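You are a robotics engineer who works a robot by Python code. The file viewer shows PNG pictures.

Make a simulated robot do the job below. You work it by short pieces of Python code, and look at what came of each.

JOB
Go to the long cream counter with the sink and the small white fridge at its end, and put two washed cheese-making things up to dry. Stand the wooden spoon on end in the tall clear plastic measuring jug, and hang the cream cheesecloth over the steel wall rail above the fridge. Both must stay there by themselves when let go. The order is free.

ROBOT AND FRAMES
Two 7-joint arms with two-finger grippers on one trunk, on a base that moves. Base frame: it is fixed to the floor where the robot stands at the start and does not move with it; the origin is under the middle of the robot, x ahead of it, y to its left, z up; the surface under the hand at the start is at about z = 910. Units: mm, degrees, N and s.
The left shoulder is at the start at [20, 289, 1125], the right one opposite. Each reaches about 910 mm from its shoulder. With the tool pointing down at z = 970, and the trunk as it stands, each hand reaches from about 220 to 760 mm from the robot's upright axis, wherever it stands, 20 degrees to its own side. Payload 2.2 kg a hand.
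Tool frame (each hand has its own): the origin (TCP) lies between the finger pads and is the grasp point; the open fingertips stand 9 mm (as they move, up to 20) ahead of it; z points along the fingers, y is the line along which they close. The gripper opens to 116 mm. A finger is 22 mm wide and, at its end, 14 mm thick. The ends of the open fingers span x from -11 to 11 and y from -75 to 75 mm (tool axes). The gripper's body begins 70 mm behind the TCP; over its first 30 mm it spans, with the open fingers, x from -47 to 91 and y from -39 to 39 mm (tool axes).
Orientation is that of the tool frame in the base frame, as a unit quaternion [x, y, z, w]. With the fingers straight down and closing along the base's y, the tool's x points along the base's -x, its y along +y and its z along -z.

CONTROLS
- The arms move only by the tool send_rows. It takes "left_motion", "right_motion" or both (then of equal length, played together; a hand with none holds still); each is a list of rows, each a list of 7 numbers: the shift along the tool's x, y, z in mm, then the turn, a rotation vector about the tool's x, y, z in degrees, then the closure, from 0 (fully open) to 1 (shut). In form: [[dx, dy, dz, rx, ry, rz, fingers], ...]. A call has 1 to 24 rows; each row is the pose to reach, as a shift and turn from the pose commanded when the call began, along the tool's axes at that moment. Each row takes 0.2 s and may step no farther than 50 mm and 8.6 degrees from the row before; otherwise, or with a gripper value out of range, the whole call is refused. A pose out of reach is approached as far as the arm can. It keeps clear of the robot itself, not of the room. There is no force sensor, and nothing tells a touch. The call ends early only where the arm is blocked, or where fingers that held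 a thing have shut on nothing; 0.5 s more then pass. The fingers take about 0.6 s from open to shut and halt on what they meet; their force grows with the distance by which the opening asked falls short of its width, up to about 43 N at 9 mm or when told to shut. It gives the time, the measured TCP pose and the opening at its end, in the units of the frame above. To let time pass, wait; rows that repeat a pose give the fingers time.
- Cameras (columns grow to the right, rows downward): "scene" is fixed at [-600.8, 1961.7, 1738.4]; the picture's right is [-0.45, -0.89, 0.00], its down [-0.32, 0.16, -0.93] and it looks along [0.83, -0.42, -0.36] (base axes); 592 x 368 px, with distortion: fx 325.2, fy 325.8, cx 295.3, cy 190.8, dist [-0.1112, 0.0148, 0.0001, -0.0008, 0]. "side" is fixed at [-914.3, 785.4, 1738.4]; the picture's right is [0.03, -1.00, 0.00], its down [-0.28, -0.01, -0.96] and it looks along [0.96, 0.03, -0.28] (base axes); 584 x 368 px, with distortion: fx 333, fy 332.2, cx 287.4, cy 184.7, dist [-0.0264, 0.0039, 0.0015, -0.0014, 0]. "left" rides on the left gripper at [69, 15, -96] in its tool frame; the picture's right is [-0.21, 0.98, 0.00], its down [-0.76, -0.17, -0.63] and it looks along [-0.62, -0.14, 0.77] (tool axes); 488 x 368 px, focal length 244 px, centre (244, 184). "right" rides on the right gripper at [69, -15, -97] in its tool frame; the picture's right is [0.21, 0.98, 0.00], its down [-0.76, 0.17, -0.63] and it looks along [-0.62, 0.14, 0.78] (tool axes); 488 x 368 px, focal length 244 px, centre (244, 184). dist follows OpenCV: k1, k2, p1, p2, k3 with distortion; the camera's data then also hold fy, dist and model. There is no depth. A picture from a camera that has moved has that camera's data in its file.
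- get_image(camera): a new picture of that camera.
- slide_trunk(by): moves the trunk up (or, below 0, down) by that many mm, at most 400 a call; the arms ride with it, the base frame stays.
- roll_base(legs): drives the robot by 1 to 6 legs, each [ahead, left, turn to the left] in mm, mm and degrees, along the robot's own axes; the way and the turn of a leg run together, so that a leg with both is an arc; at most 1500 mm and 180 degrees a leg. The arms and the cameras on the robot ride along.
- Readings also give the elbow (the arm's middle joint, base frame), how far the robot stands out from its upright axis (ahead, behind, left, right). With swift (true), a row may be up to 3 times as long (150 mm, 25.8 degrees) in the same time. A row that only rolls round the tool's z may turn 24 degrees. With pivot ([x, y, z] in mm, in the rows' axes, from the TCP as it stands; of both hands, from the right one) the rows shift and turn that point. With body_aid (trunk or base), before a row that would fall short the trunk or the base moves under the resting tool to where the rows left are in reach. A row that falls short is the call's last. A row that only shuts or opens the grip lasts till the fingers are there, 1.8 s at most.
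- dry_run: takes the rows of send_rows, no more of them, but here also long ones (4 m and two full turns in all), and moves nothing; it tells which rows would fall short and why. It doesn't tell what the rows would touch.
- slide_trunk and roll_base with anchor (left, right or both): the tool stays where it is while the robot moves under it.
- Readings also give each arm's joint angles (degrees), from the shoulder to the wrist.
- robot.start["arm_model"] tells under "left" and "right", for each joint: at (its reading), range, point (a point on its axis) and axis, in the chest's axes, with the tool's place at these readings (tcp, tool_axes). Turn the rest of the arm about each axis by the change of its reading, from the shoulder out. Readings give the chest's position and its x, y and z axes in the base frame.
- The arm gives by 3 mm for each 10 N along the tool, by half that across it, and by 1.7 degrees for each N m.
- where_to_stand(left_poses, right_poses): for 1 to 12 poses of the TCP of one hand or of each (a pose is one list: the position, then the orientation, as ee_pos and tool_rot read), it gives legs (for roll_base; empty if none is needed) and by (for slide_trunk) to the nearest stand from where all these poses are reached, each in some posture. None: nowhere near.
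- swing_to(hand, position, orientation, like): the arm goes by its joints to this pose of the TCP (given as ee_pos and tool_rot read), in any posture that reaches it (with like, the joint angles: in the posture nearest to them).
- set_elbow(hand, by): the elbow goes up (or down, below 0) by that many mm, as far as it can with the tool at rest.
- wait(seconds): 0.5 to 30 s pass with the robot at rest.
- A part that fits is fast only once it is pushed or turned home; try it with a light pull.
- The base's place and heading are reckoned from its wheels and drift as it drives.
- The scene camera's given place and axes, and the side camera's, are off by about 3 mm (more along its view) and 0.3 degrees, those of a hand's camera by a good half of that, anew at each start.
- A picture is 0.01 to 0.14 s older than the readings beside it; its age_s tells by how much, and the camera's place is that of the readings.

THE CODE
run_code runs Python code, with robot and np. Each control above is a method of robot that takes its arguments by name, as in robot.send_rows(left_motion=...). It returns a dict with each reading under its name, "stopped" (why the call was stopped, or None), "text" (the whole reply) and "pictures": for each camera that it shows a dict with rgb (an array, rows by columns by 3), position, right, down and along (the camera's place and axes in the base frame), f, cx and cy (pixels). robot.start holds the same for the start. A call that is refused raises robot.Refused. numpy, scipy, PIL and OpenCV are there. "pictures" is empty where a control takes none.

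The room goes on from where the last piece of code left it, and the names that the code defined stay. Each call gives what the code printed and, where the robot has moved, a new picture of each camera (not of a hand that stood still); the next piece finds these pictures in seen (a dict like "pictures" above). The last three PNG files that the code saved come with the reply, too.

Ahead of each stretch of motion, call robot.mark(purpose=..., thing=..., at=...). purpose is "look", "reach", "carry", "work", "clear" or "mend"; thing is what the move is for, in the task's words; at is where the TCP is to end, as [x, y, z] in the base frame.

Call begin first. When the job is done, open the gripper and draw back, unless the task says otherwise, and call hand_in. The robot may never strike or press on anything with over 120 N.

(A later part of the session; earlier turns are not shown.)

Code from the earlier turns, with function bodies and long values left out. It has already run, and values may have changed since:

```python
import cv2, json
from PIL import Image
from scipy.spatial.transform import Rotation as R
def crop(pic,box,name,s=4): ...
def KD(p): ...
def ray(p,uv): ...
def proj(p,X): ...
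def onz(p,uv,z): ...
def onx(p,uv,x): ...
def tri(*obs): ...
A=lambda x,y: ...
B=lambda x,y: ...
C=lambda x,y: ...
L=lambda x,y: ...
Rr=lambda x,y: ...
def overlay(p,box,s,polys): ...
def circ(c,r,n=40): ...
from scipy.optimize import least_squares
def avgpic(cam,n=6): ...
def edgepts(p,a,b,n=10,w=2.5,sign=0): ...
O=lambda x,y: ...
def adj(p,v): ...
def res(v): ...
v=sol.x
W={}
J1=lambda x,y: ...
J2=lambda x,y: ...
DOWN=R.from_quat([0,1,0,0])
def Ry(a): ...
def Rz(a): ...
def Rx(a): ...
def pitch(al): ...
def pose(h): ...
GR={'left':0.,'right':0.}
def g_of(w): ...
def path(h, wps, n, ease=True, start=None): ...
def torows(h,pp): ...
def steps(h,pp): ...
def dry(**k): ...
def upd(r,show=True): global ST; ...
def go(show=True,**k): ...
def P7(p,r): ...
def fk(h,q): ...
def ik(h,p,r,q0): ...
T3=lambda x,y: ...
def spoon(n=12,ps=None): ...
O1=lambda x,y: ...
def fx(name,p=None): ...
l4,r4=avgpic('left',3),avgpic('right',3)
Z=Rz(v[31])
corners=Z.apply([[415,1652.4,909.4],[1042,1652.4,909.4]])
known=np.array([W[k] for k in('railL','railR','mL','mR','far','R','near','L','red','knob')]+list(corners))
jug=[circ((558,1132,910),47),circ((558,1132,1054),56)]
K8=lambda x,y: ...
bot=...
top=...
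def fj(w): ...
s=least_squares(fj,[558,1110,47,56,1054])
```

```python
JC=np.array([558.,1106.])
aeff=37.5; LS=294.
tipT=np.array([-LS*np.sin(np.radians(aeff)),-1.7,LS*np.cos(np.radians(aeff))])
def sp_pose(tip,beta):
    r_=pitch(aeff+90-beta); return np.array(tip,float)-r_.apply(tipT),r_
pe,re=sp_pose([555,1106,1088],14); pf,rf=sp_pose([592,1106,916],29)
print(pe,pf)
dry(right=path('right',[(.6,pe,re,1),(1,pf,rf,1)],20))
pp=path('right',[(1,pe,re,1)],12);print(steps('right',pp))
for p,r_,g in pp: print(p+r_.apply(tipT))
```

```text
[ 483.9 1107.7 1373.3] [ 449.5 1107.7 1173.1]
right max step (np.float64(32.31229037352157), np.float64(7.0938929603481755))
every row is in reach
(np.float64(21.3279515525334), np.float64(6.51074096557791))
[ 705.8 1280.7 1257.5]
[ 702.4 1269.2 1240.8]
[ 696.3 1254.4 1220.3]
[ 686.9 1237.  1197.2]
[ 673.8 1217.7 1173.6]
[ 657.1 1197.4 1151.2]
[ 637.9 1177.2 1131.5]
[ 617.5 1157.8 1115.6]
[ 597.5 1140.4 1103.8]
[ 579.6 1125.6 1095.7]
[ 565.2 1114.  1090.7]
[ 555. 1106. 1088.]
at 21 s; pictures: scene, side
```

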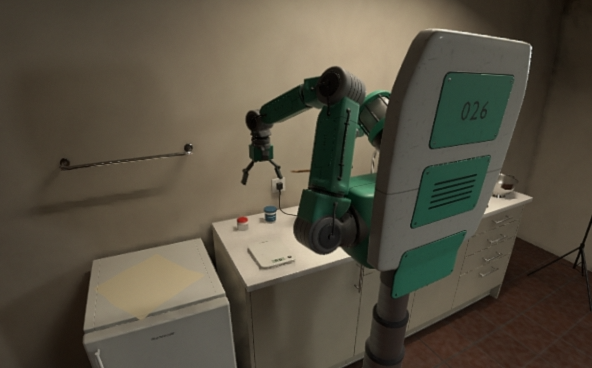

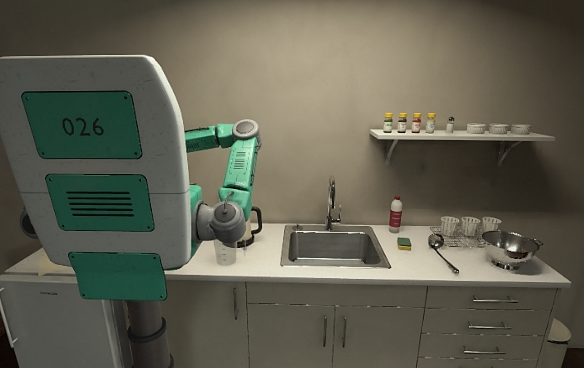

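```python
robot.mark(purpose='carry',thing='wooden spoon',at=list(map(float,pf)))
r=go(right=pp)
l5,r5=avgpic('left',2),avgpic('right',2)
jug=[circ((*JC,910),48),circ((*JC,1053),58)]
Image.fromarray(overlay(l5,(0,105,125,255),6,jug+[spoon(20)])).save('a.png')
Image.fromarray(overlay(r5,(150,90,330,230),6,jug+[spoon(20)])).save('b.png')
```

```text
time: 24.0
left_ee_pos: [418.3, 1552.0, 1359.1]
left_tool_rot: [-0.002, 1.0, 0.0, 0.0]
left_gripper_width: 114.1
left_joint angles: [170.3, -19.4, -15.0, 110.9, 23.2, -66.0, -22.3]
left_elbow: [114.8, 1440.9, 1678.2]
right_ee_pos: [484.0, 1107.4, 1373.0]
right_tool_rot: [-0.001, 0.979, -0.002, -0.203]
right_gripper_width: 11.1
right_joint angles: [122.7, 22.2, 73.3, 75.5, -41.5, -109.2, 54.0]
right_elbow: [326.0, 869.0, 1523.6]
right joints allow a turn about the tool's z of: [170.0, -230.0]
trunk travel left (down, up): [-486.0, 4.0]
robot x, y, heading: [5.9, 1266.8, 0.1]
stands out: [624.0, 277.0, 361.0, 479.0]
chest position: [12.7, 1265.7, 1343.0]
chest axes: [[1.0, 0.0043, -0.0039], [-0.0043, 1.0, 0.0005], [0.0039, -0.0005, 1.0]]
at 24 s; pictures: scene, right, side, a.png, b.png
```

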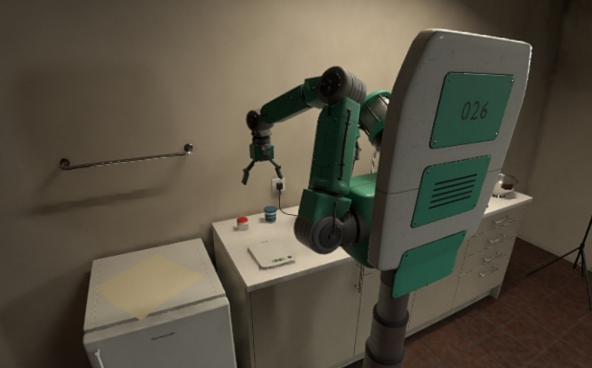

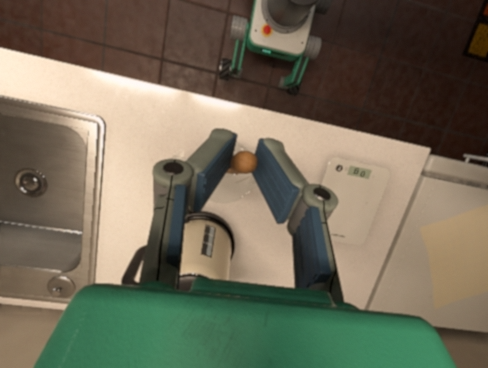

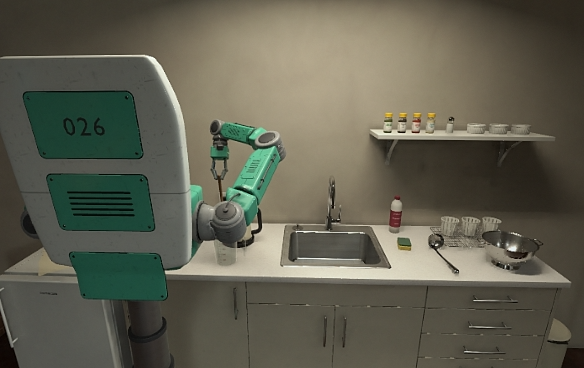

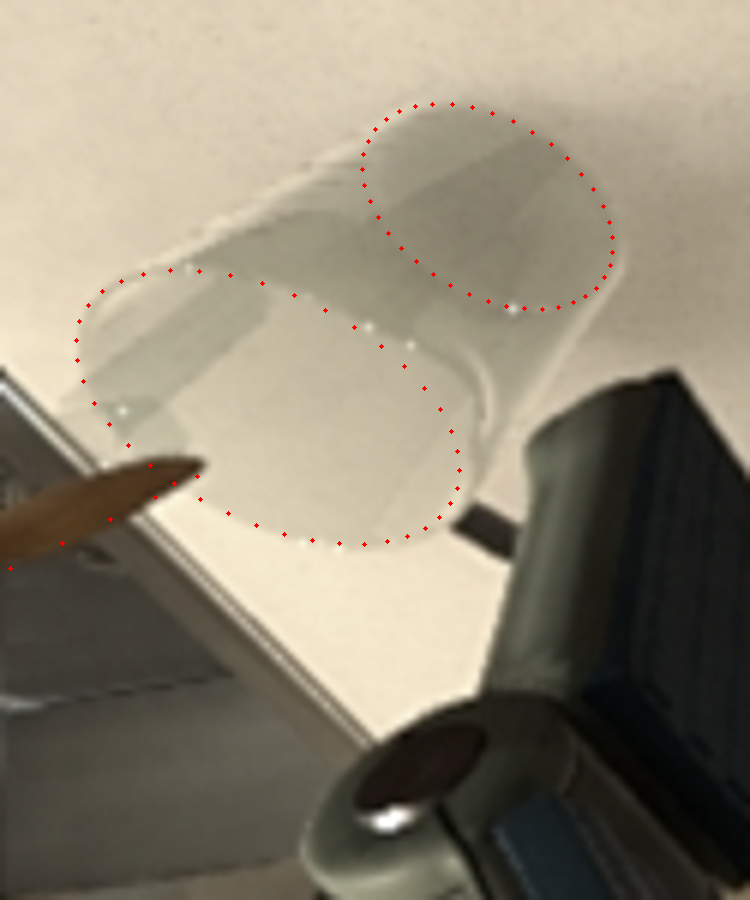

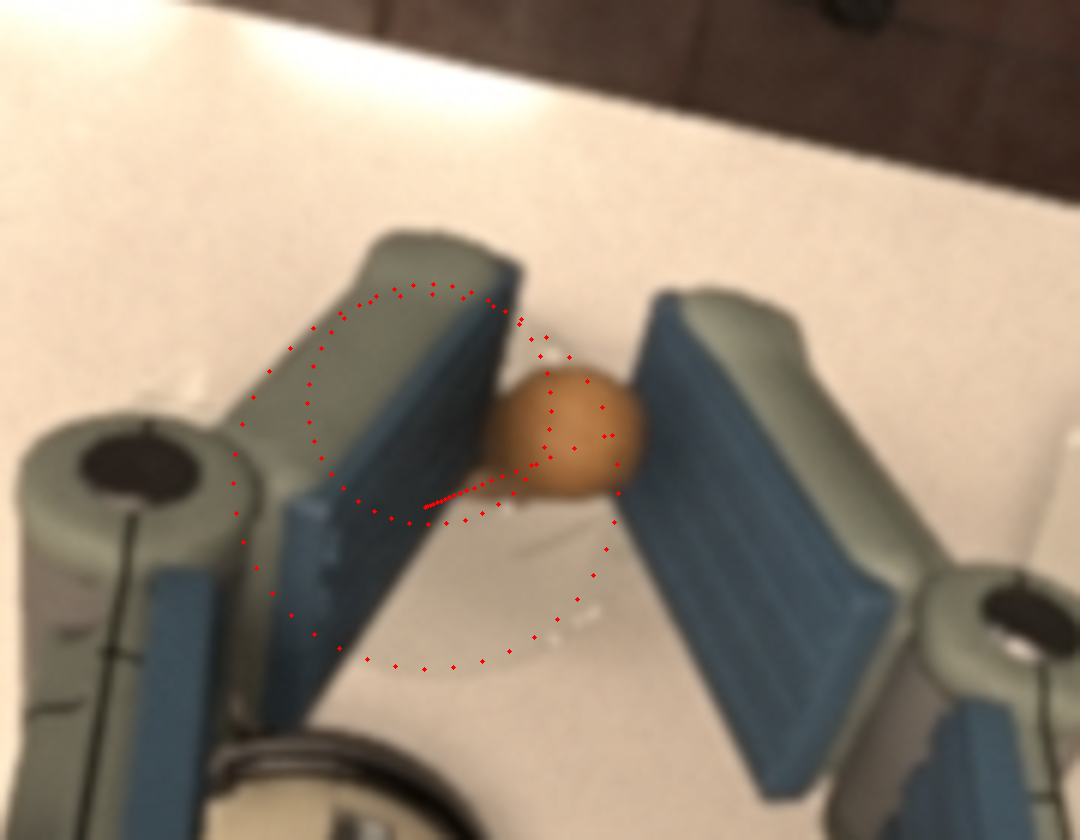

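```python
o,d=ray(l5,(207/6-.5,105+464/6-.5)); t=o+d*(1106-o[1])/d[1]; p_,r_=pose('right'); tipT=r_.inv().apply(t-p_); print(t,tipT,np.linalg.norm(tipT))
aeff=np.degrees(np.arctan2(-tipT[0],tipT[2]));print(aeff)
pf,rf=sp_pose([592,1107,916.5],29.5); pm,rm=sp_pose([573,1107,995],20)
pp=path('right',[(.5,pm,rm,1),(1,pf,rf,1)],11);print(steps('right',pp))
for p,r_,g in pp:
    t=p+r_.apply(tipT); print(t, p[0]+(t-p)[0]*(1053-p[2])/(t-p)[2])
robot.mark(purpose='carry',thing='wooden spoon',at=list(map(float,pf)))
r=go(right=pp)
l5,r5=avgpic('left',2),avgpic('right',2)
Image.fromarray(overlay(l5,(0,105,125,225),6,jug+[spoon(20)])).save('a.png')
```

```text
[ 554.1 1106.  1083.2] [-179.5   -0.6  238. ] 298.14890447490905
37.02591543365938
(np.float64(24.37183684166912), np.float64(2.0464691361465843))
[ 555.8 1106.1 1074.4] 561.2127153106246
[ 558.5 1106.4 1061.4] 560.6986895148927
[ 561.9 1106.6 1044.9] 559.567480082485
[ 566.  1106.8 1025.9] 557.468809326828
[ 570.6 1107.  1005.4] 554.0991998381787
[ 575.4 1107.   984.8] 549.2875257641831
[ 580.1 1107.   965.3] 542.8609835719863
[ 584.2 1107.   948.2] 535.2420609067268
[ 587.6 1107.   934.1] 527.3017516518936
[ 590.3 1107.   923.5] 520.1318926973996
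[ 592.  1107.   916.5] 514.7720157773695
time: 26.6
left_ee_pos: [418.3, 1551.7, 1359.2]
left_tool_rot: [-0.002, 1.0, 0.0, 0.0]
left_gripper_width: 114.1
left_joint angles: [170.2, -19.4, -15.0, 111.0, 23.3, -65.9, -22.3]
left_elbow: [114.7, 1443.6, 1679.9]
right_ee_pos: [443.7, 1107.9, 1176.5]
right_tool_rot: [0.002, 0.998, 0.003, -0.068]
right_gripper_width: 11.1
right_joint angles: [119.7, 29.7, 59.7, 108.7, -61.6, -71.8, 66.1]
right_elbow: [323.5, 822.7, 1492.5]
right joints allow a turn about the tool's z of: [170.0, -240.0]
trunk travel left (down, up): [-486.0, 4.0]
robot x, y, heading: [5.9, 1266.8, 0.1]
stands out: [520.0, 277.0, 361.0, 524.0]
chest position: [12.1, 1264.9, 1343.5]
chest axes: [[1.0, 0.0043, -0.0037], [-0.0043, 1.0, 0.0008], [0.0037, -0.0008, 1.0]]
at 27 s; pictures: scene, right, side, a.png
```

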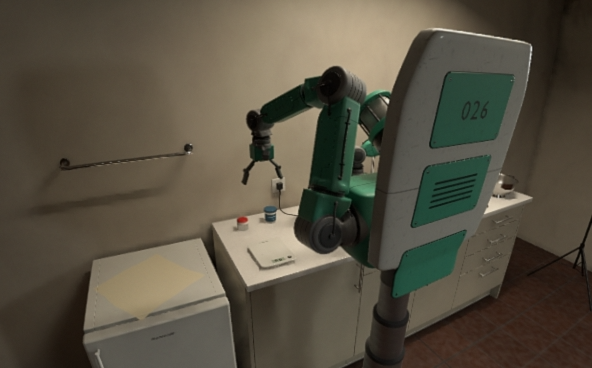

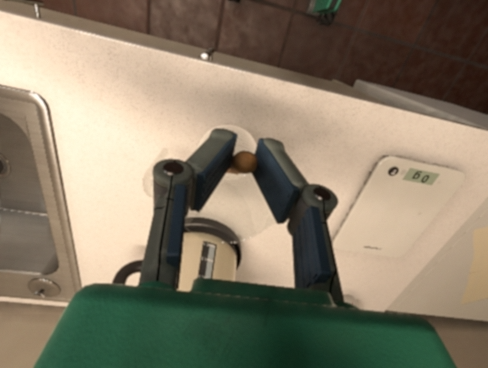

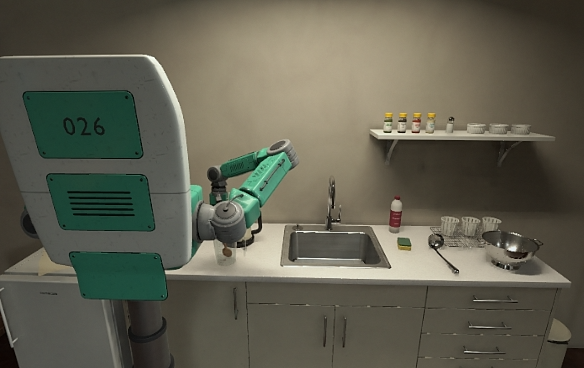

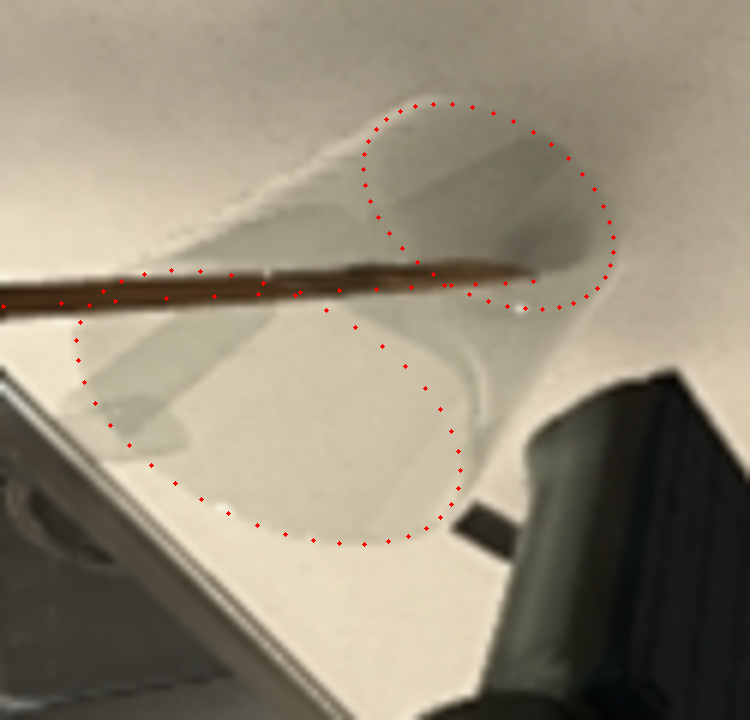

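```python
p_,r_=pose('right'); tgt=[440.,1107.,1280.]
robot.mark(purpose='clear',thing='wooden spoon',at=tgt)
r=upd(robot.send_rows(right_motion=[[0,0,0,0,0,0,g_of(76)]]),False); GR['right']=g_of(76)
r=go(right=path('right',[(1,tgt,DOWN,g_of(76))],5))
l5,r5=avgpic('left',2),avgpic('right',2)
Image.fromarray(overlay(l5,(0,105,125,225),6,jug)).save('a.png')
crop(r5,(0,0,488,300),'b.png',3)
```

```text
time: 29.0
left_ee_pos: [417.8, 1551.7, 1359.3]
left_tool_rot: [-0.003, 1.0, 0.0, 0.0]
left_gripper_width: 114.1
left_joint angles: [170.1, -19.4, -15.0, 110.9, 23.3, -65.9, -22.3]
left_elbow: [114.5, 1442.6, 1682.2]
right_ee_pos: [439.0, 1108.0, 1279.1]
right_tool_rot: [0.001, 1.0, -0.003, 0.001]
right_gripper_width: 74.4
right_joint angles: [130.3, 31.7, 64.9, 110.7, -59.0, -78.1, 68.3]
right_elbow: [283.9, 814.9, 1543.6]
right joints allow a turn about the tool's z of: [170.0, -250.0]
trunk travel left (down, up): [-486.0, 4.0]
robot x, y, heading: [6.0, 1266.8, 0.1]
stands out: [481.0, 277.0, 361.0, 533.0]
chest position: [11.3, 1265.1, 1342.9]
chest axes: [[1.0, 0.0044, -0.0031], [-0.0044, 1.0, 0.0007], [0.0031, -0.0007, 1.0]]
at 29 s; pictures: scene, right, side, a.png, b.png
```

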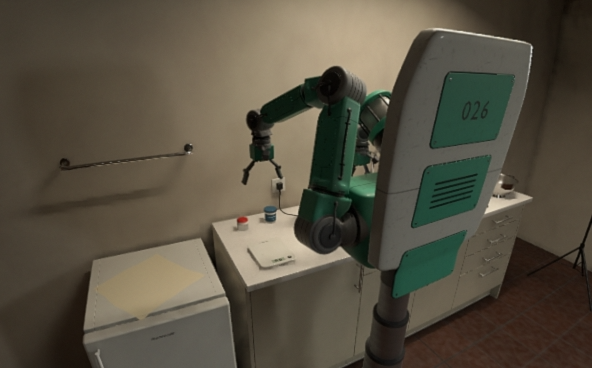

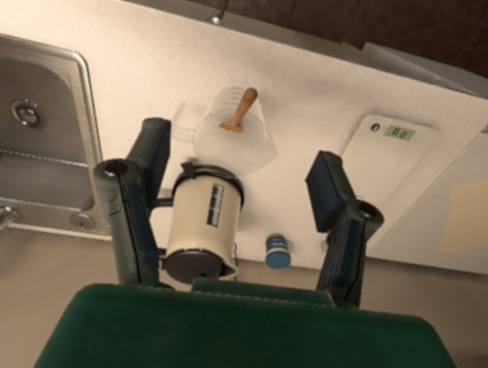

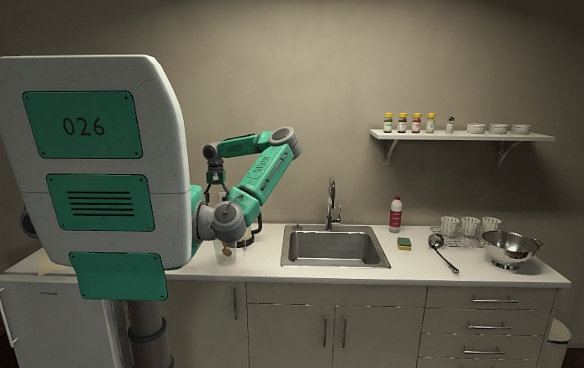

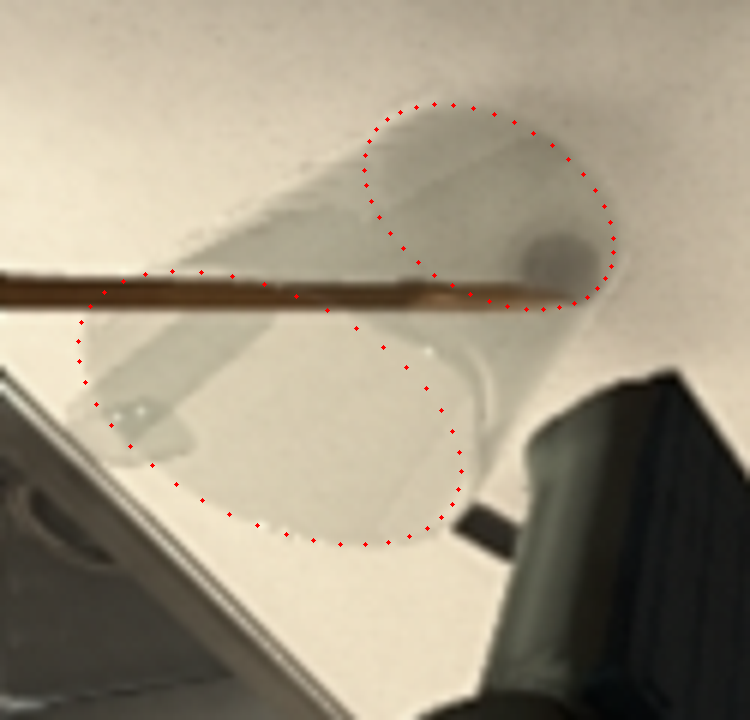

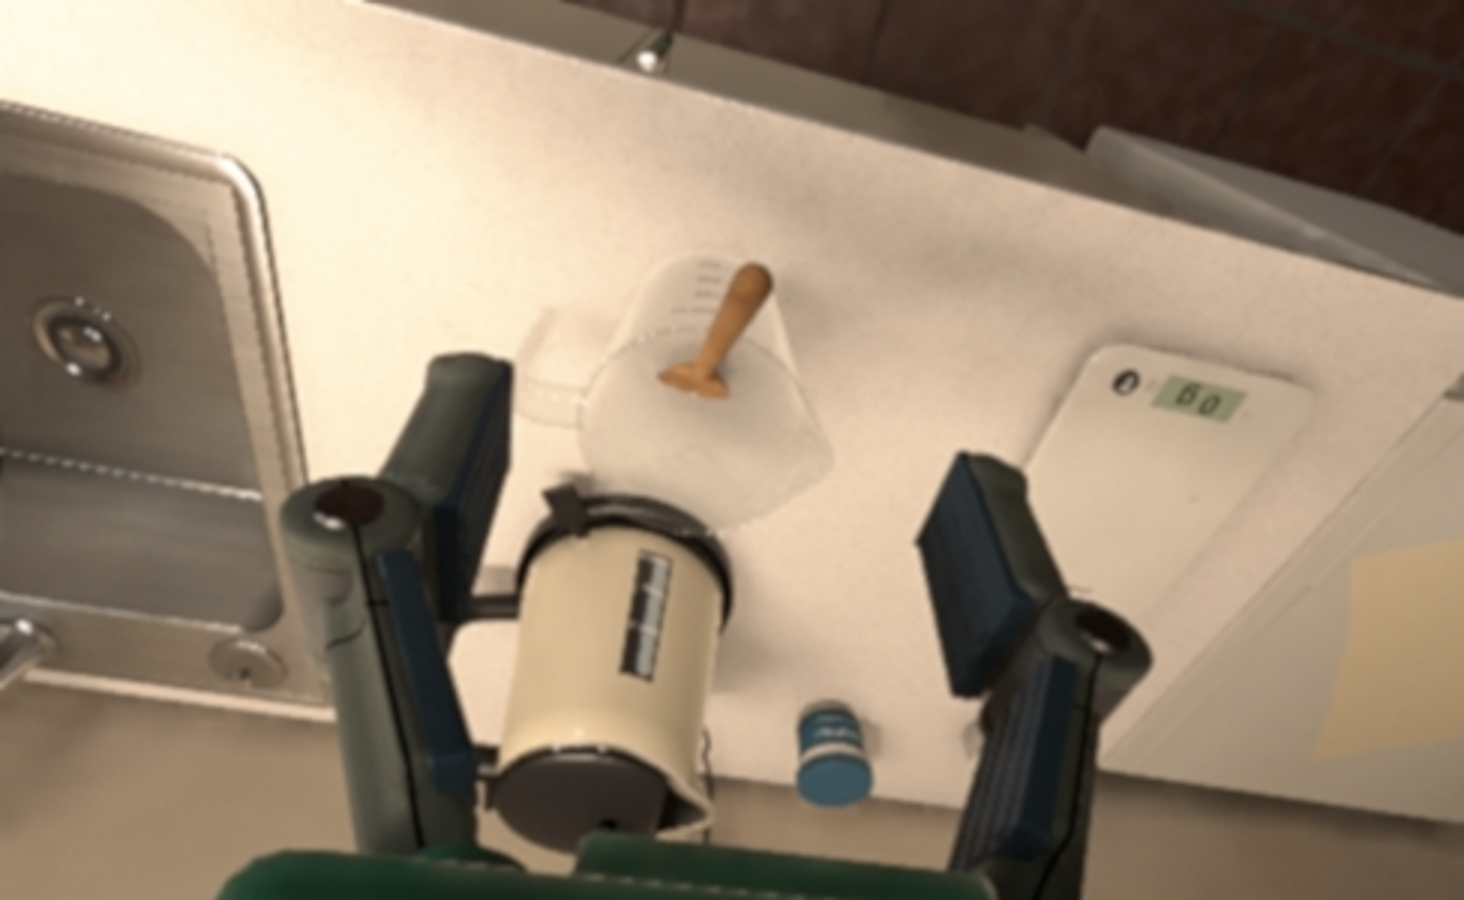

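```python
def side(al,yaw=0): return Rz(yaw)*Ry(-(90-al))*Rz(-90)*DOWN   # fingers close along the forward/up line
e1=np.array([-.535,.845,0]);e2=np.array([.845,.535,0])
mid=np.array([638,1929,870.])
for al_top in (5,-10):
    kw={}
    for h,sg in(('left',1),('right',-1)):
        kw[h+'_poses']=[P7(mid+sg*122*e1,side(90,32.3)),P7([990,1965+sg*120,1625],side(al_top)),P7([895,1965+sg*120,1310],side(40))]
    print(al_top,robot.where_to_stand(**kw))
for bx in (90,110,130):
  for al_top in (5,-5,-15):
    q,e=ik('left',np.array([990-bx-6,120,1625-1343]),side(al_top),np.array([130,-20,-19,38,-22,-7,-40.]));print(bx,al_top,q,round(e,1))
s2=fx('scene');crop(s2,(60,230,260,368),'a.png',5)
print('door',tri((l4,T3(945,88)),(r5,T3(1440,345))),onz(l4,T3(945,88),840),onz(l4,T3(830,22),50))
```

```text
5 {'stopped': None, 'text': 'legs: None\nby: None', 'legs': None, 'by': None, 'pictures': {}}
-10 {'stopped': None, 'text': 'legs: None\nby: None', 'legs': None, 'by': None, 'pictures': {}}
90 5 [117.2 -13.7 -15.5  10.2  -7.2 -18.3 -63.1] 44.0
90 -5 [115.1 -14.4 -21.6  10.2 -22.1 -11.2 -43.3] 34.3
90 -15 [110.8 -16.9 -59.1  10.2 -28.2  -5.9  -1.6] 29.6
110 5 [118.4 -13.9 -12.4  10.3 -10.6 -21.4 -62.5] 28.0
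110 -5 [116.1 -15.  -21.6  10.3 -20.  -13.8 -45.1] 17.2
110 -15 [111.8 -17.3 -53.8  10.2 -30.3  -8.   -4.4] 11.7
130 5 [119.7 -14.2  -9.5  10.3 -13.4 -25.  -62.1] 12.6
130 -5 [117.5 -15.5 -18.5  10.9 -22.5 -16.8 -45.2] 0.6
130 -15 [117.6 -23.  -48.2  24.7 -77.5  -5.2  39.5] 0.6
door (array([ 474. , 1707.6,  799. ]), array([15.4, 15.4])) [ 451.7 1699.1  840. ] [ 456.2 1696.    50. ]
at 29 s; pictures: scene, side, a.png
```

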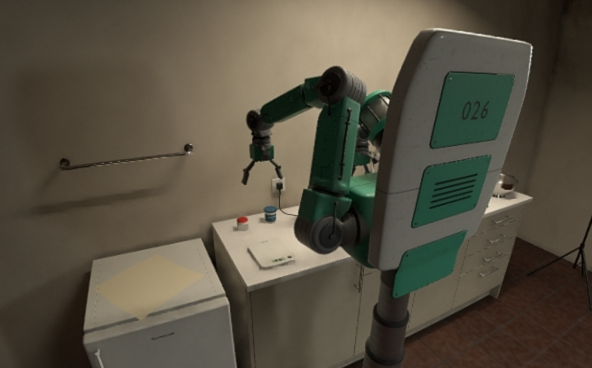

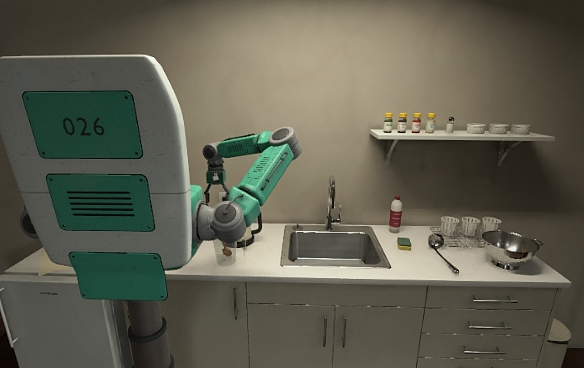

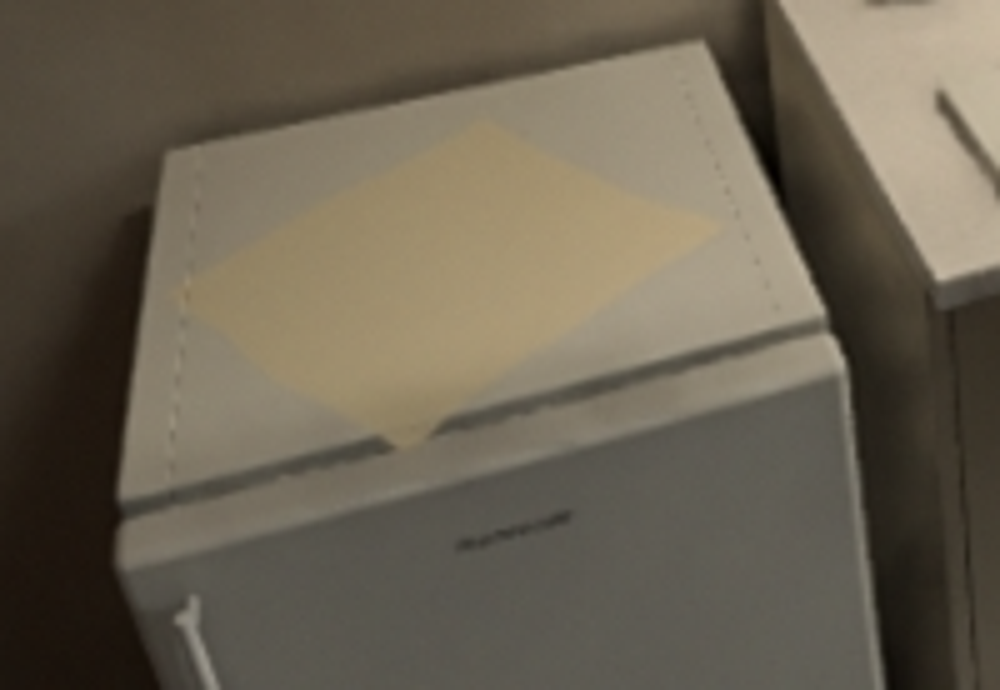

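```python
def wts(fn):
    r=robot.where_to_stand(left_poses=fn(1),right_poses=fn(-1)); return r['legs'],r['by']
mid=np.array([579,1891,870.])+90*e2
gp=lambda sg:[P7(mid+sg*125*e1,side(90,32.3))]
print('grasp',wts(gp))
for al_,x,z in[(0,980,1600),(-10,980,1600),(0,975,1580),(-10,990,1625)]:
    tp=lambda sg:[P7([x,1965+sg*123,z],side(al_))]
    print(al_,x,z,wts(tp),wts(lambda sg:gp(sg)+tp(sg)+[P7([895,1965+sg*120,1310],side(40))]))
```

```text
grasp ([[150.0, 750.0, 0.0]], -200.0)
0 980 1600 (None, None) (None, None)
-10 980 1600 ([[150.0, 675.0, 0.0]], 0.0) ([[150.0, 675.0, 0.0]], 0.0)
0 975 1580 ([[225.0, 975.0, 0.0], [0.0, 0.0, -15.0]], 0.0) (None, None)
-10 990 1625 (None, None) (None, None)
at 29 s; pictures: scene, side
```

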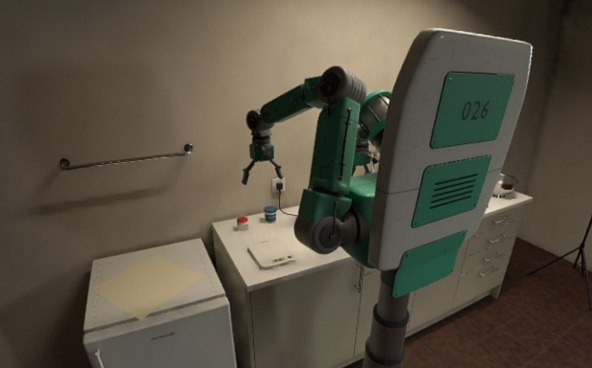

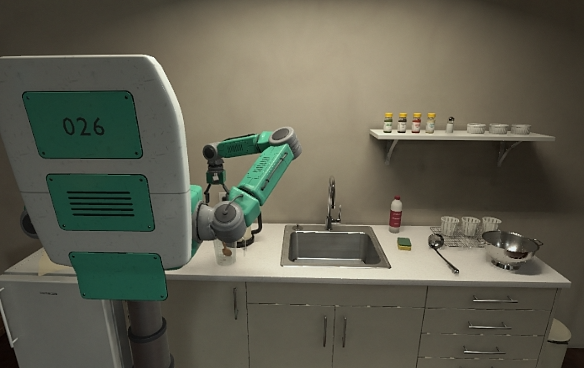

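```python
off=np.array([-142,-690,0.])
def seq(sg,al_top,x,z,flip=False):
    F=Rz(180) if flip else Rz(0)
    wp=[(mid+sg*125*e1+[0,0,80],side(90,32.3)),(mid+sg*125*e1,side(90,32.3)),(np.array([720,1960,1150])+sg*123*Rz(20).apply([0,1,0]),side(55,20)),(np.array([850,1960+sg*123,1500]),side(5)),(np.array([x,1960+sg*123,z]),side(al_top,-sg*8)),(np.array([x,1960+sg*123,z-70]),side(al_top+5,-sg*8)),(np.array([895,1960+sg*123,1310]),side(35))]
    return [(p+off,r_*F,0.3) for p,r_ in wp]
for a in [(-10,980,1600),(0,980,1600),(-10,990,1620)]:
    print(a);dry(left=seq(1,*a),right=seq(-1,*a))
```

```text
(-10, 980, 1600)
left max step (np.float64(455.09459044247046), np.float64(58.04377364576003))
right max step (np.float64(360.95287295809834), np.float64(57.58645098246942))
left hand would fall short: row 3 (row 3: the arm would meet the robot's body; short by 296.0 mm and 38.0 degrees; another posture of the arm reaches the last pose; with body_aid the robot looks for a place from which the rows are in reach)
(0, 980, 1600)
left max step (np.float64(455.09459044247046), np.float64(58.04377364576003))
right max step (np.float64(360.95287295809834), np.float64(57.58645098246942))
left hand would fall short: row 3 (row 3: the arm would meet the robot's body; short by 296.0 mm and 38.0 degrees; another posture of the arm reaches the last pose; with body_aid the robot looks for a place from which the rows are in reach)
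(-10, 990, 1620)
left max step (np.float64(455.09459044247046), np.float64(58.04377364576003))
right max step (np.float64(360.95287295809834), np.float64(57.58645098246942))
left hand would fall short: row 3 (row 3: the arm would meet the robot's body; short by 296.0 mm and 38.0 degrees; another posture of the arm reaches the last pose; with body_aid the robot looks for a place from which the rows are in reach)
at 29 s; pictures: scene, side
```

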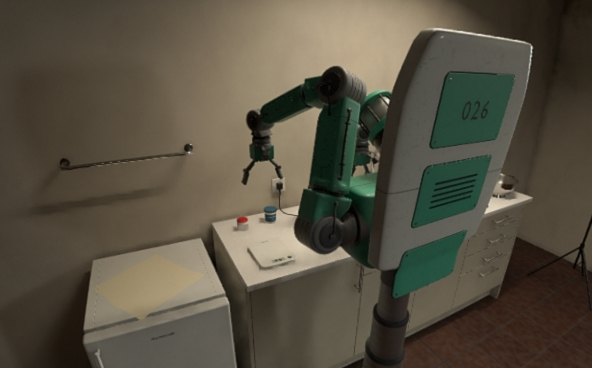

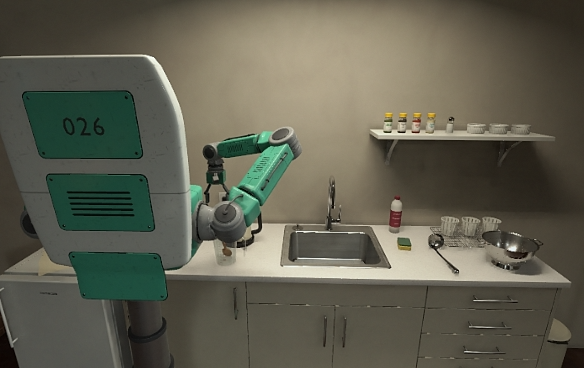

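```python
def dr(**k): return robot.dry_run(**{h+'_motion':torows(h,pp) for h,pp in k.items()})['text']
def seq(sg,by=1960,al_top=-10,x=980,z=1600,m1=(720,1150,55,20),m2=(850,1500,5,0),flip=False,bx=148,ty=None):
    F=Rz(180) if flip else Rz(0); off=np.array([6-bx,1267-by,0.]); ty=ty or by
    wp=[(mid+sg*125*e1+[0,0,80],side(90,32.3)),(mid+sg*125*e1,side(90,32.3))]
    for m in(m1,m2): wp.append((np.array([m[0],ty,m[1]])+sg*123*Rz(m[3]).apply([0,1,0]),side(m[2],m[3])))
    wp+=[(np.array([x,ty+sg*123,z]),side(al_top,-sg*8)),(np.array([x,ty+sg*123,z-70]),side(al_top+5,-sg*8)),(np.array([895,ty+sg*123,1310]),side(35))]
    return [(p+off,r_*F,0.3) for p,r_ in wp]
print('L',dr(left=seq(1)));print('R',dr(right=seq(-1)))
for kw in [dict(m1=(720,1150,75,10)),dict(m1=(720,1150,75,10),by=1930),dict(m1=(760,1100,60,0),by=1930),dict(by=1930)]:
    print(kw,dr(left=seq(1,**kw),right=seq(-1,**kw)))
    print(' flipR',dr(left=seq(1,**kw),right=seq(-1,flip=True,**kw)))
```

```text
L left hand would fall short: row 3 (row 3: the arm would meet the robot's body; short by 291.0 mm and 38.0 degrees; another posture of the arm reaches the last pose; with body_aid the robot looks for a place from which the rows are in reach)
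R every row is in reach
{'m1': (720, 1150, 75, 10)} left hand would fall short: row 4 (row 4: the arm would meet the robot's body; short by 263.0 mm and 53.0 degrees; another posture of the arm reaches the last pose; with body_aid the robot looks for a place from which the rows are in reach)
 flipR left hand would fall short: row 4 (row 4: the arm would meet the robot's body; short by 254.0 mm and 51.0 degrees; another posture of the arm reaches the last pose; with body_aid the robot looks for a place from which the rows are in reach)
{'m1': (720, 1150, 75, 10), 'by': 1930} left hand would fall short: row 4 (row 4: the arm would meet the robot's body; short by 264.0 mm and 53.0 degrees; another posture of the arm reaches the last pose; with body_aid the robot looks for a place from which the rows are in reach)
 flipR left hand would fall short: row 4 (row 4: the arm would meet the robot's body; short by 265.0 mm and 53.0 degrees; another posture of the arm reaches the last pose; with body_aid the robot looks for a place from which the rows are in reach)
{'m1': (760, 1100, 60, 0), 'by': 1930} left hand would fall short: row 3 (row 3: the arm would meet the robot's body; short by 273.0 mm and 42.0 degrees; another posture of the arm reaches the last pose; with body_aid the robot looks for a place from which the rows are in reach)
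 flipR left hand would fall short: row 3 (row 3: the arm would meet the robot's body; short by 270.0 mm and 42.0 degrees; another posture of the arm reaches the last pose; with body_aid the robot looks for a place from which the rows are in reach)
{'by': 1930} left hand would fall short: row 3 (row 3: the arm would meet the robot's body; short by 290.0 mm and 38.0 degrees; another posture of the arm reaches the last pose; with body_aid the robot looks for a place from which the rows are in reach)
 flipR left hand would fall short: row 3 (row 3: the arm would meet the robot's body; short by 286.0 mm and 37.0 degrees; another posture of the arm reaches the last pose; with body_aid the robot looks for a place from which the rows are in reach)
at 29 s; pictures: scene, side
```

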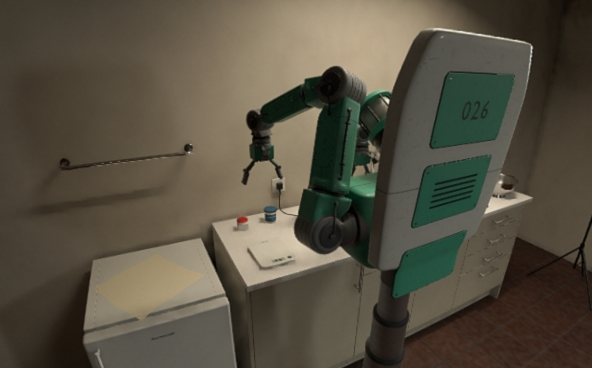

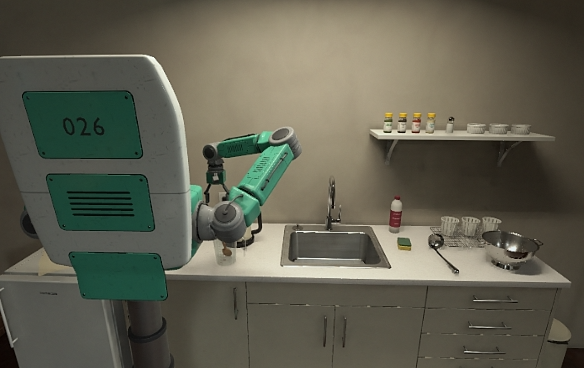

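```python
def mirror(pp):
    M=np.diag([1,-1,1.]); return [(np.array([p[0],2*1267-p[1],p[2]]),R.from_matrix(M@r_.as_matrix()@M),g) for p,r_,g in pp]
for kw in [dict(),dict(z=1620),dict(x=995,z=1620),dict(x=995,z=1635,al_top=-15),dict(al_top=0),dict(bx=135)]:
    print(kw,dr(right=mirror(seq(1,**kw))),'|',dr(right=seq(-1,**kw)))
```

```text
{} every row is in reach | every row is in reach
{'z': 1620} every row is in reach | every row is in reach
{'x': 995, 'z': 1620} every row is in reach | every row is in reach
{'x': 995, 'z': 1635, 'al_top': -15} every row is in reach | every row is in reach
{'al_top': 0} every row is in reach | every row is in reach
{'bx': 135} every row is in reach | every row is in reach
at 29 s; pictures: scene, side
```

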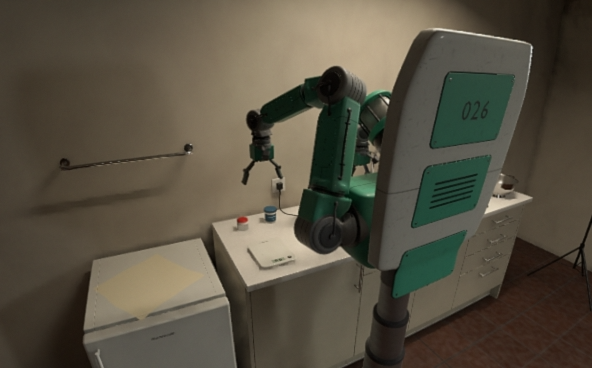

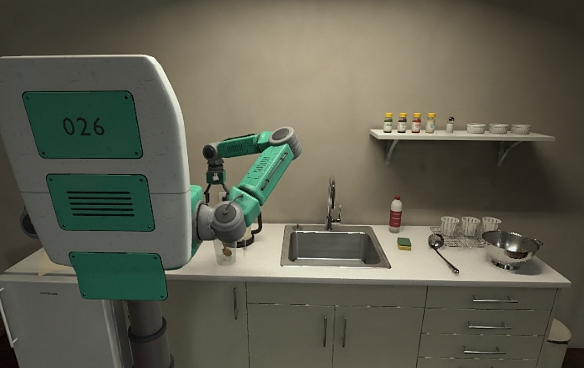

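```python
robot.mark(purpose='reach',thing='cheesecloth',at=[555.,2240.,1359.])
r=upd(robot.roll_base(legs=[[139,700,0]]))
l6,r6=avgpic('left',3),avgpic('right',3)
kn=known+[-4,-25,0]
Image.fromarray(overlay(l6,(0,0,488,300),3,[kn])).save('a.png')
Image.fromarray(overlay(r6,(0,0,488,300),3,[kn])).save('b.png')
```

```text
time: 33.3
left_ee_pos: [568.5, 2223.0, 1358.7]
left_tool_rot: [0.009, 1.0, 0.001, 0.0]
left_gripper_width: 114.1
left_joint angles: [170.2, -19.3, -15.0, 110.9, 23.3, -65.9, -22.3]
left_elbow: [263.7, 2120.3, 1679.3]
right_ee_pos: [578.0, 1780.3, 1279.1]
right_tool_rot: [0.011, 1.0, -0.003, 0.0]
right_gripper_width: 74.4
right_joint angles: [130.3, 31.6, 64.9, 110.5, -58.9, -78.2, 68.3]
right_elbow: [418.3, 1491.2, 1543.5]
trunk travel left (down, up): [-487.0, 3.0]
robot x, y, heading: [151.2, 1947.7, -1.1]
stands out: [481.0, 283.0, 361.0, 532.0]
chest position: [155.7, 1946.6, 1342.7]
chest axes: [[0.9998, -0.0176, -0.0034], [0.0176, 0.9998, 0.0007], [0.0034, -0.0008, 1.0]]
at 33 s; pictures: scene, right, left, side, a.png, b.png
```

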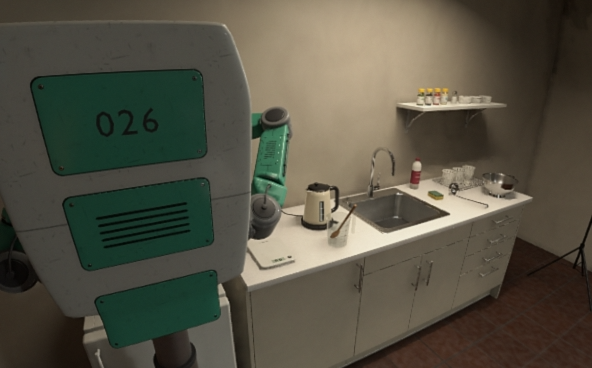

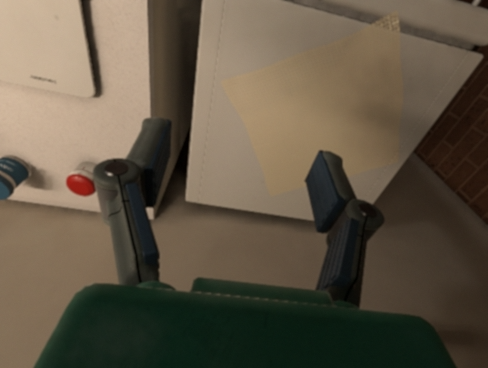

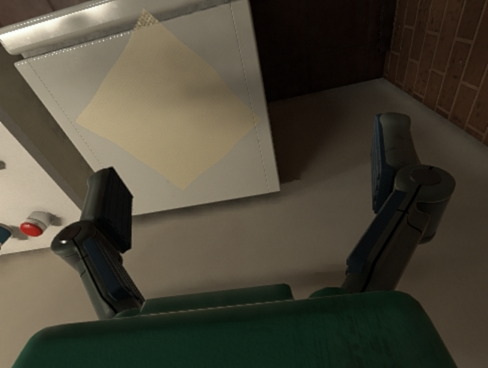

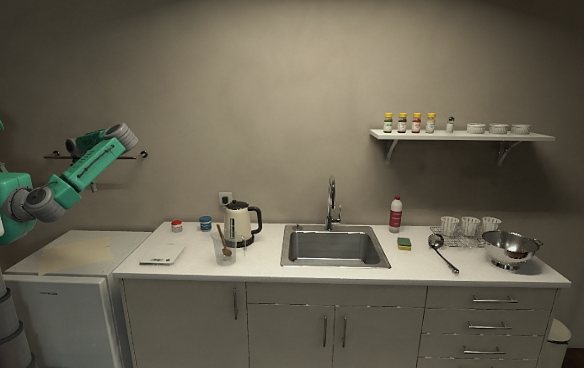

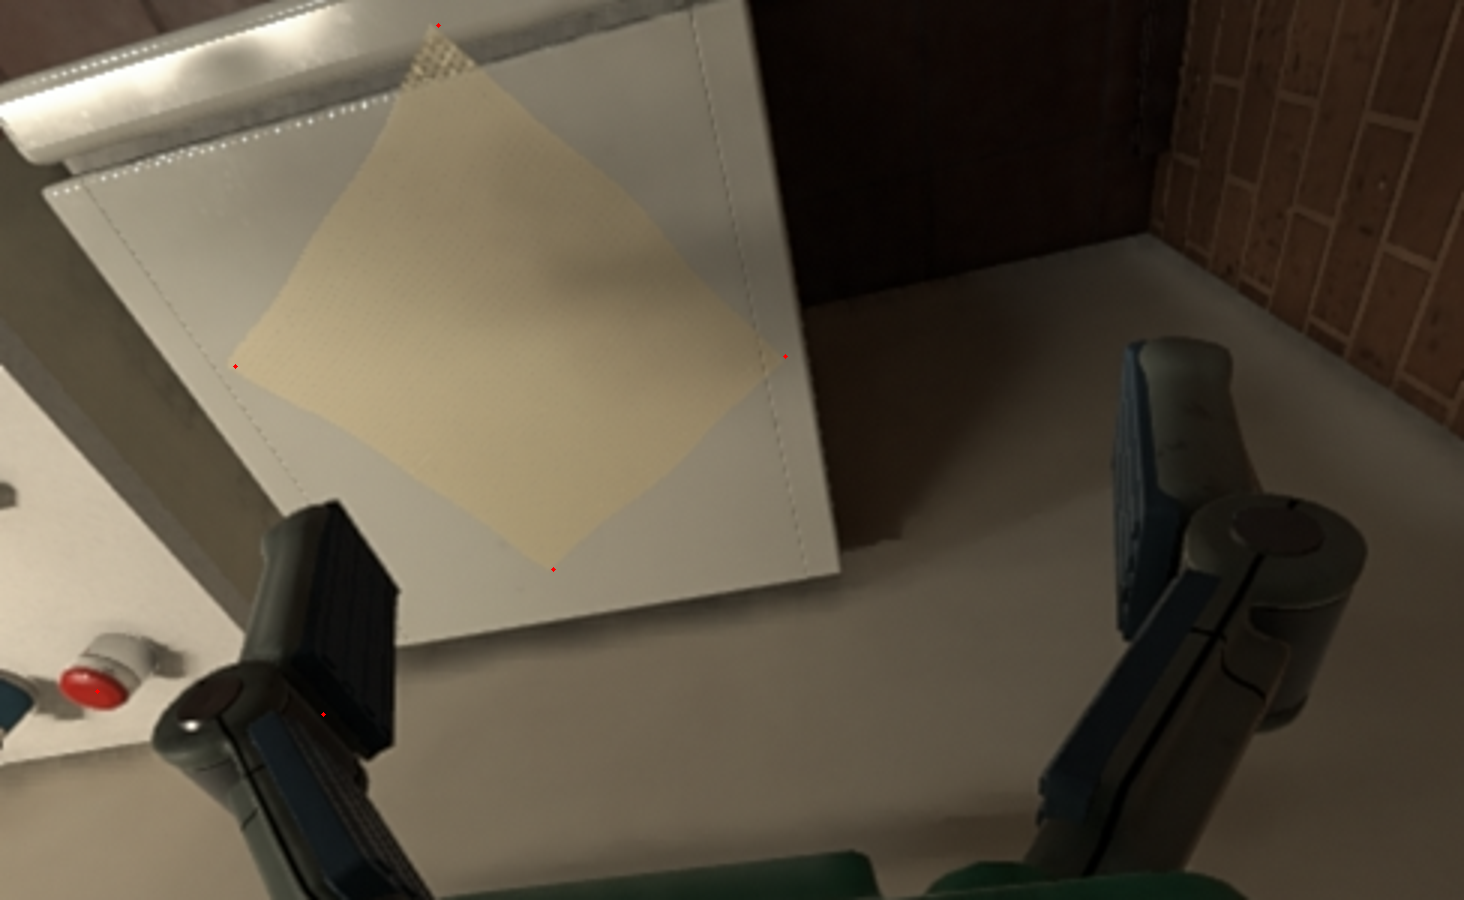

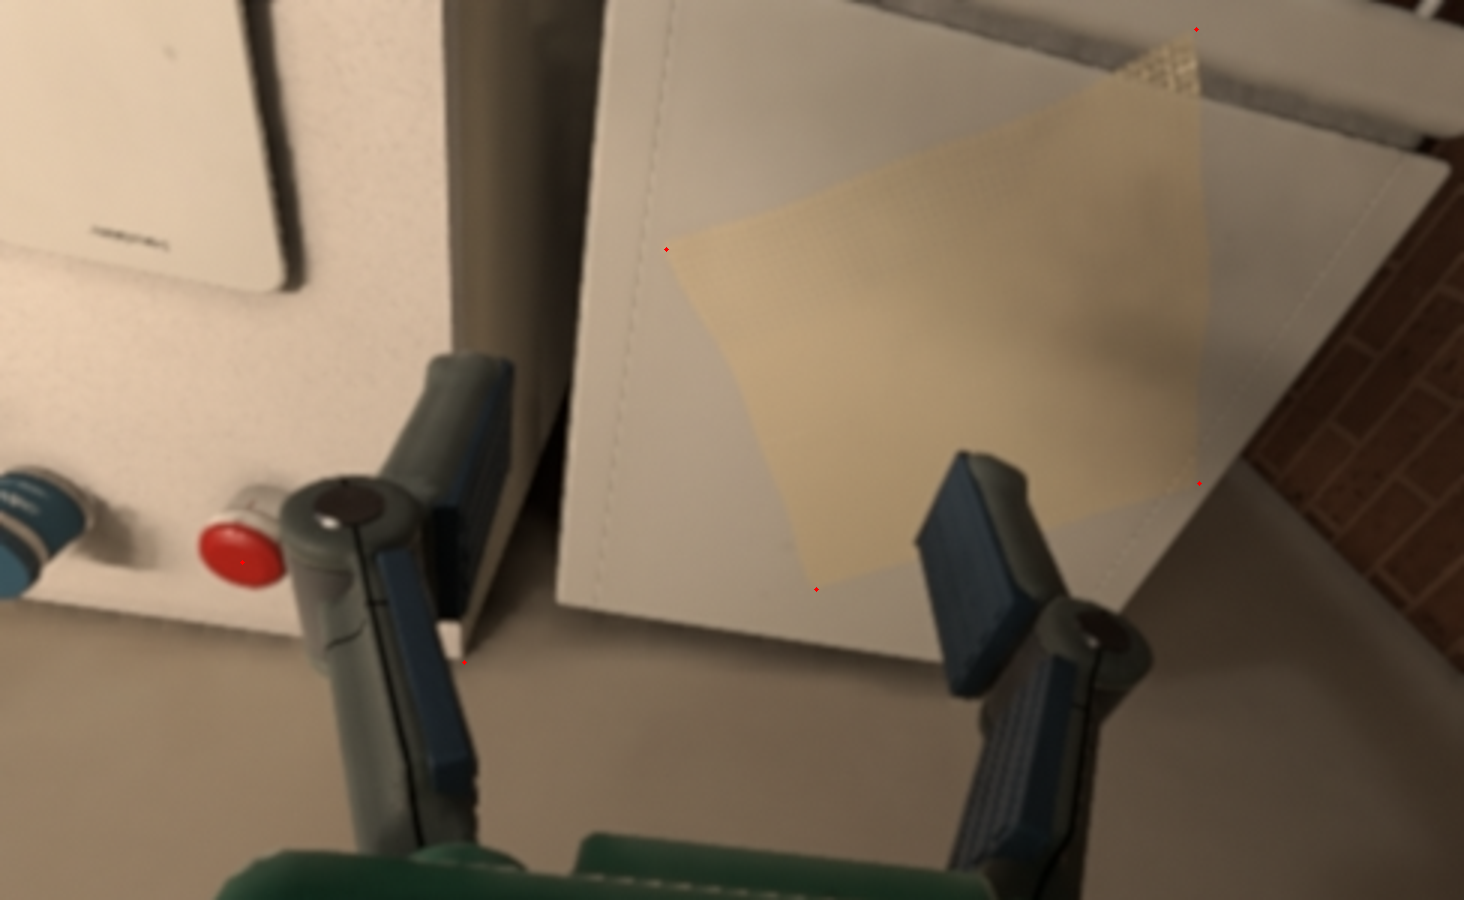

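```python
CC={}
for n,a,b in[('near',(432,22),(1193,28)),('R',(227,362),(663,244)),('far',(551,569),(815,589)),('L',(781,355),(1197,484)),('fBR',None,None),('red',(94,688),(242,556))]:
    if a: X,e=tri((l6,T3(*a)),(r6,T3(*b)));CC[n]=X;print(n,X,e)
print('fridge',onz(l6,T3(840,572),850),onz(l6,T3(43,191),850),onz(r6,T3(557,603),850),onz(r6,T3(1452,167),850))
print('wall/floor',onz(l6,T3(810,305),0),onz(l6,T3(1145,234),0))
# top view mosaics
def topview(p,z,x0=450,x1=1060,y0=1680,y1=2290,s=1.2):
    xs=np.arange(x1,x0,-1/s);ys=np.arange(y1,y0,-1/s);XX,YY=np.meshgrid(xs,ys,indexing='ij')
    u=proj(p,np.stack([XX.ravel(),YY.ravel(),np.full(XX.size,z)],1)).reshape(*XX.shape,2).astype(np.float32)
    return cv2.remap(p['rgb'],u[...,0],u[...,1],cv2.INTER_CUBIC)
e1=CC['near']-CC['R'];e1[2]=0;wid=np.linalg.norm(e1);e1/=wid;e2=np.array([e1[1],-e1[0],0]);yaw=np.degrees(np.arctan2(e2[1],e2[0]));print(wid,yaw)
mid=(CC['near']+CC['R'])/2+82*e2;mid[2]=850
PL,PR=mid+125*e1,mid-120*e1;print(PL,PR)
ims=[]
for p in(l6,r6):
    im=topview(p,850)
    for Q in(PL,PR):
        for s_ in(1,-1):
            poly=np.array([Q+a*e1+s_*b*e2 for a,b in[(-11,37),(11,37),(11,51),(-11,51)]])
            cv2.polylines(im,[np.stack([(2290-poly[:,1])*1.2,(1060-poly[:,0])*1.2],1).astype(np.int32)],True,(255,0,0),1)
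    ims.append(im)
Image.fromarray(np.hstack(ims)).save('a.png')
```

```text
near [ 487.4 2034.1  845.3] [1.3 1.3]
R [ 666.1 1745.2  852.5] [1.2 1.2]
far [ 953.4 1929.6  852. ] [0.4 0.4]
L [ 773.3 2217.8  850.2] [1.6 1.6]
red [ 907.7 1478.7  965.9] [0.4 0.4]
fridge [1031.1 2232.6  850. ] [ 512.8 1698.1  850. ] [1022.8 1687.7  850. ] [ 522.9 2236.8  850. ]
wall/floor [1061.8 2264.2    0. ] [1074.4 2902.7    0. ]
339.659795701919 31.738189089333588
[ 580.7 2039.1  850. ] [ 709.6 1830.7  850. ]
at 33 s; pictures: a.png
```

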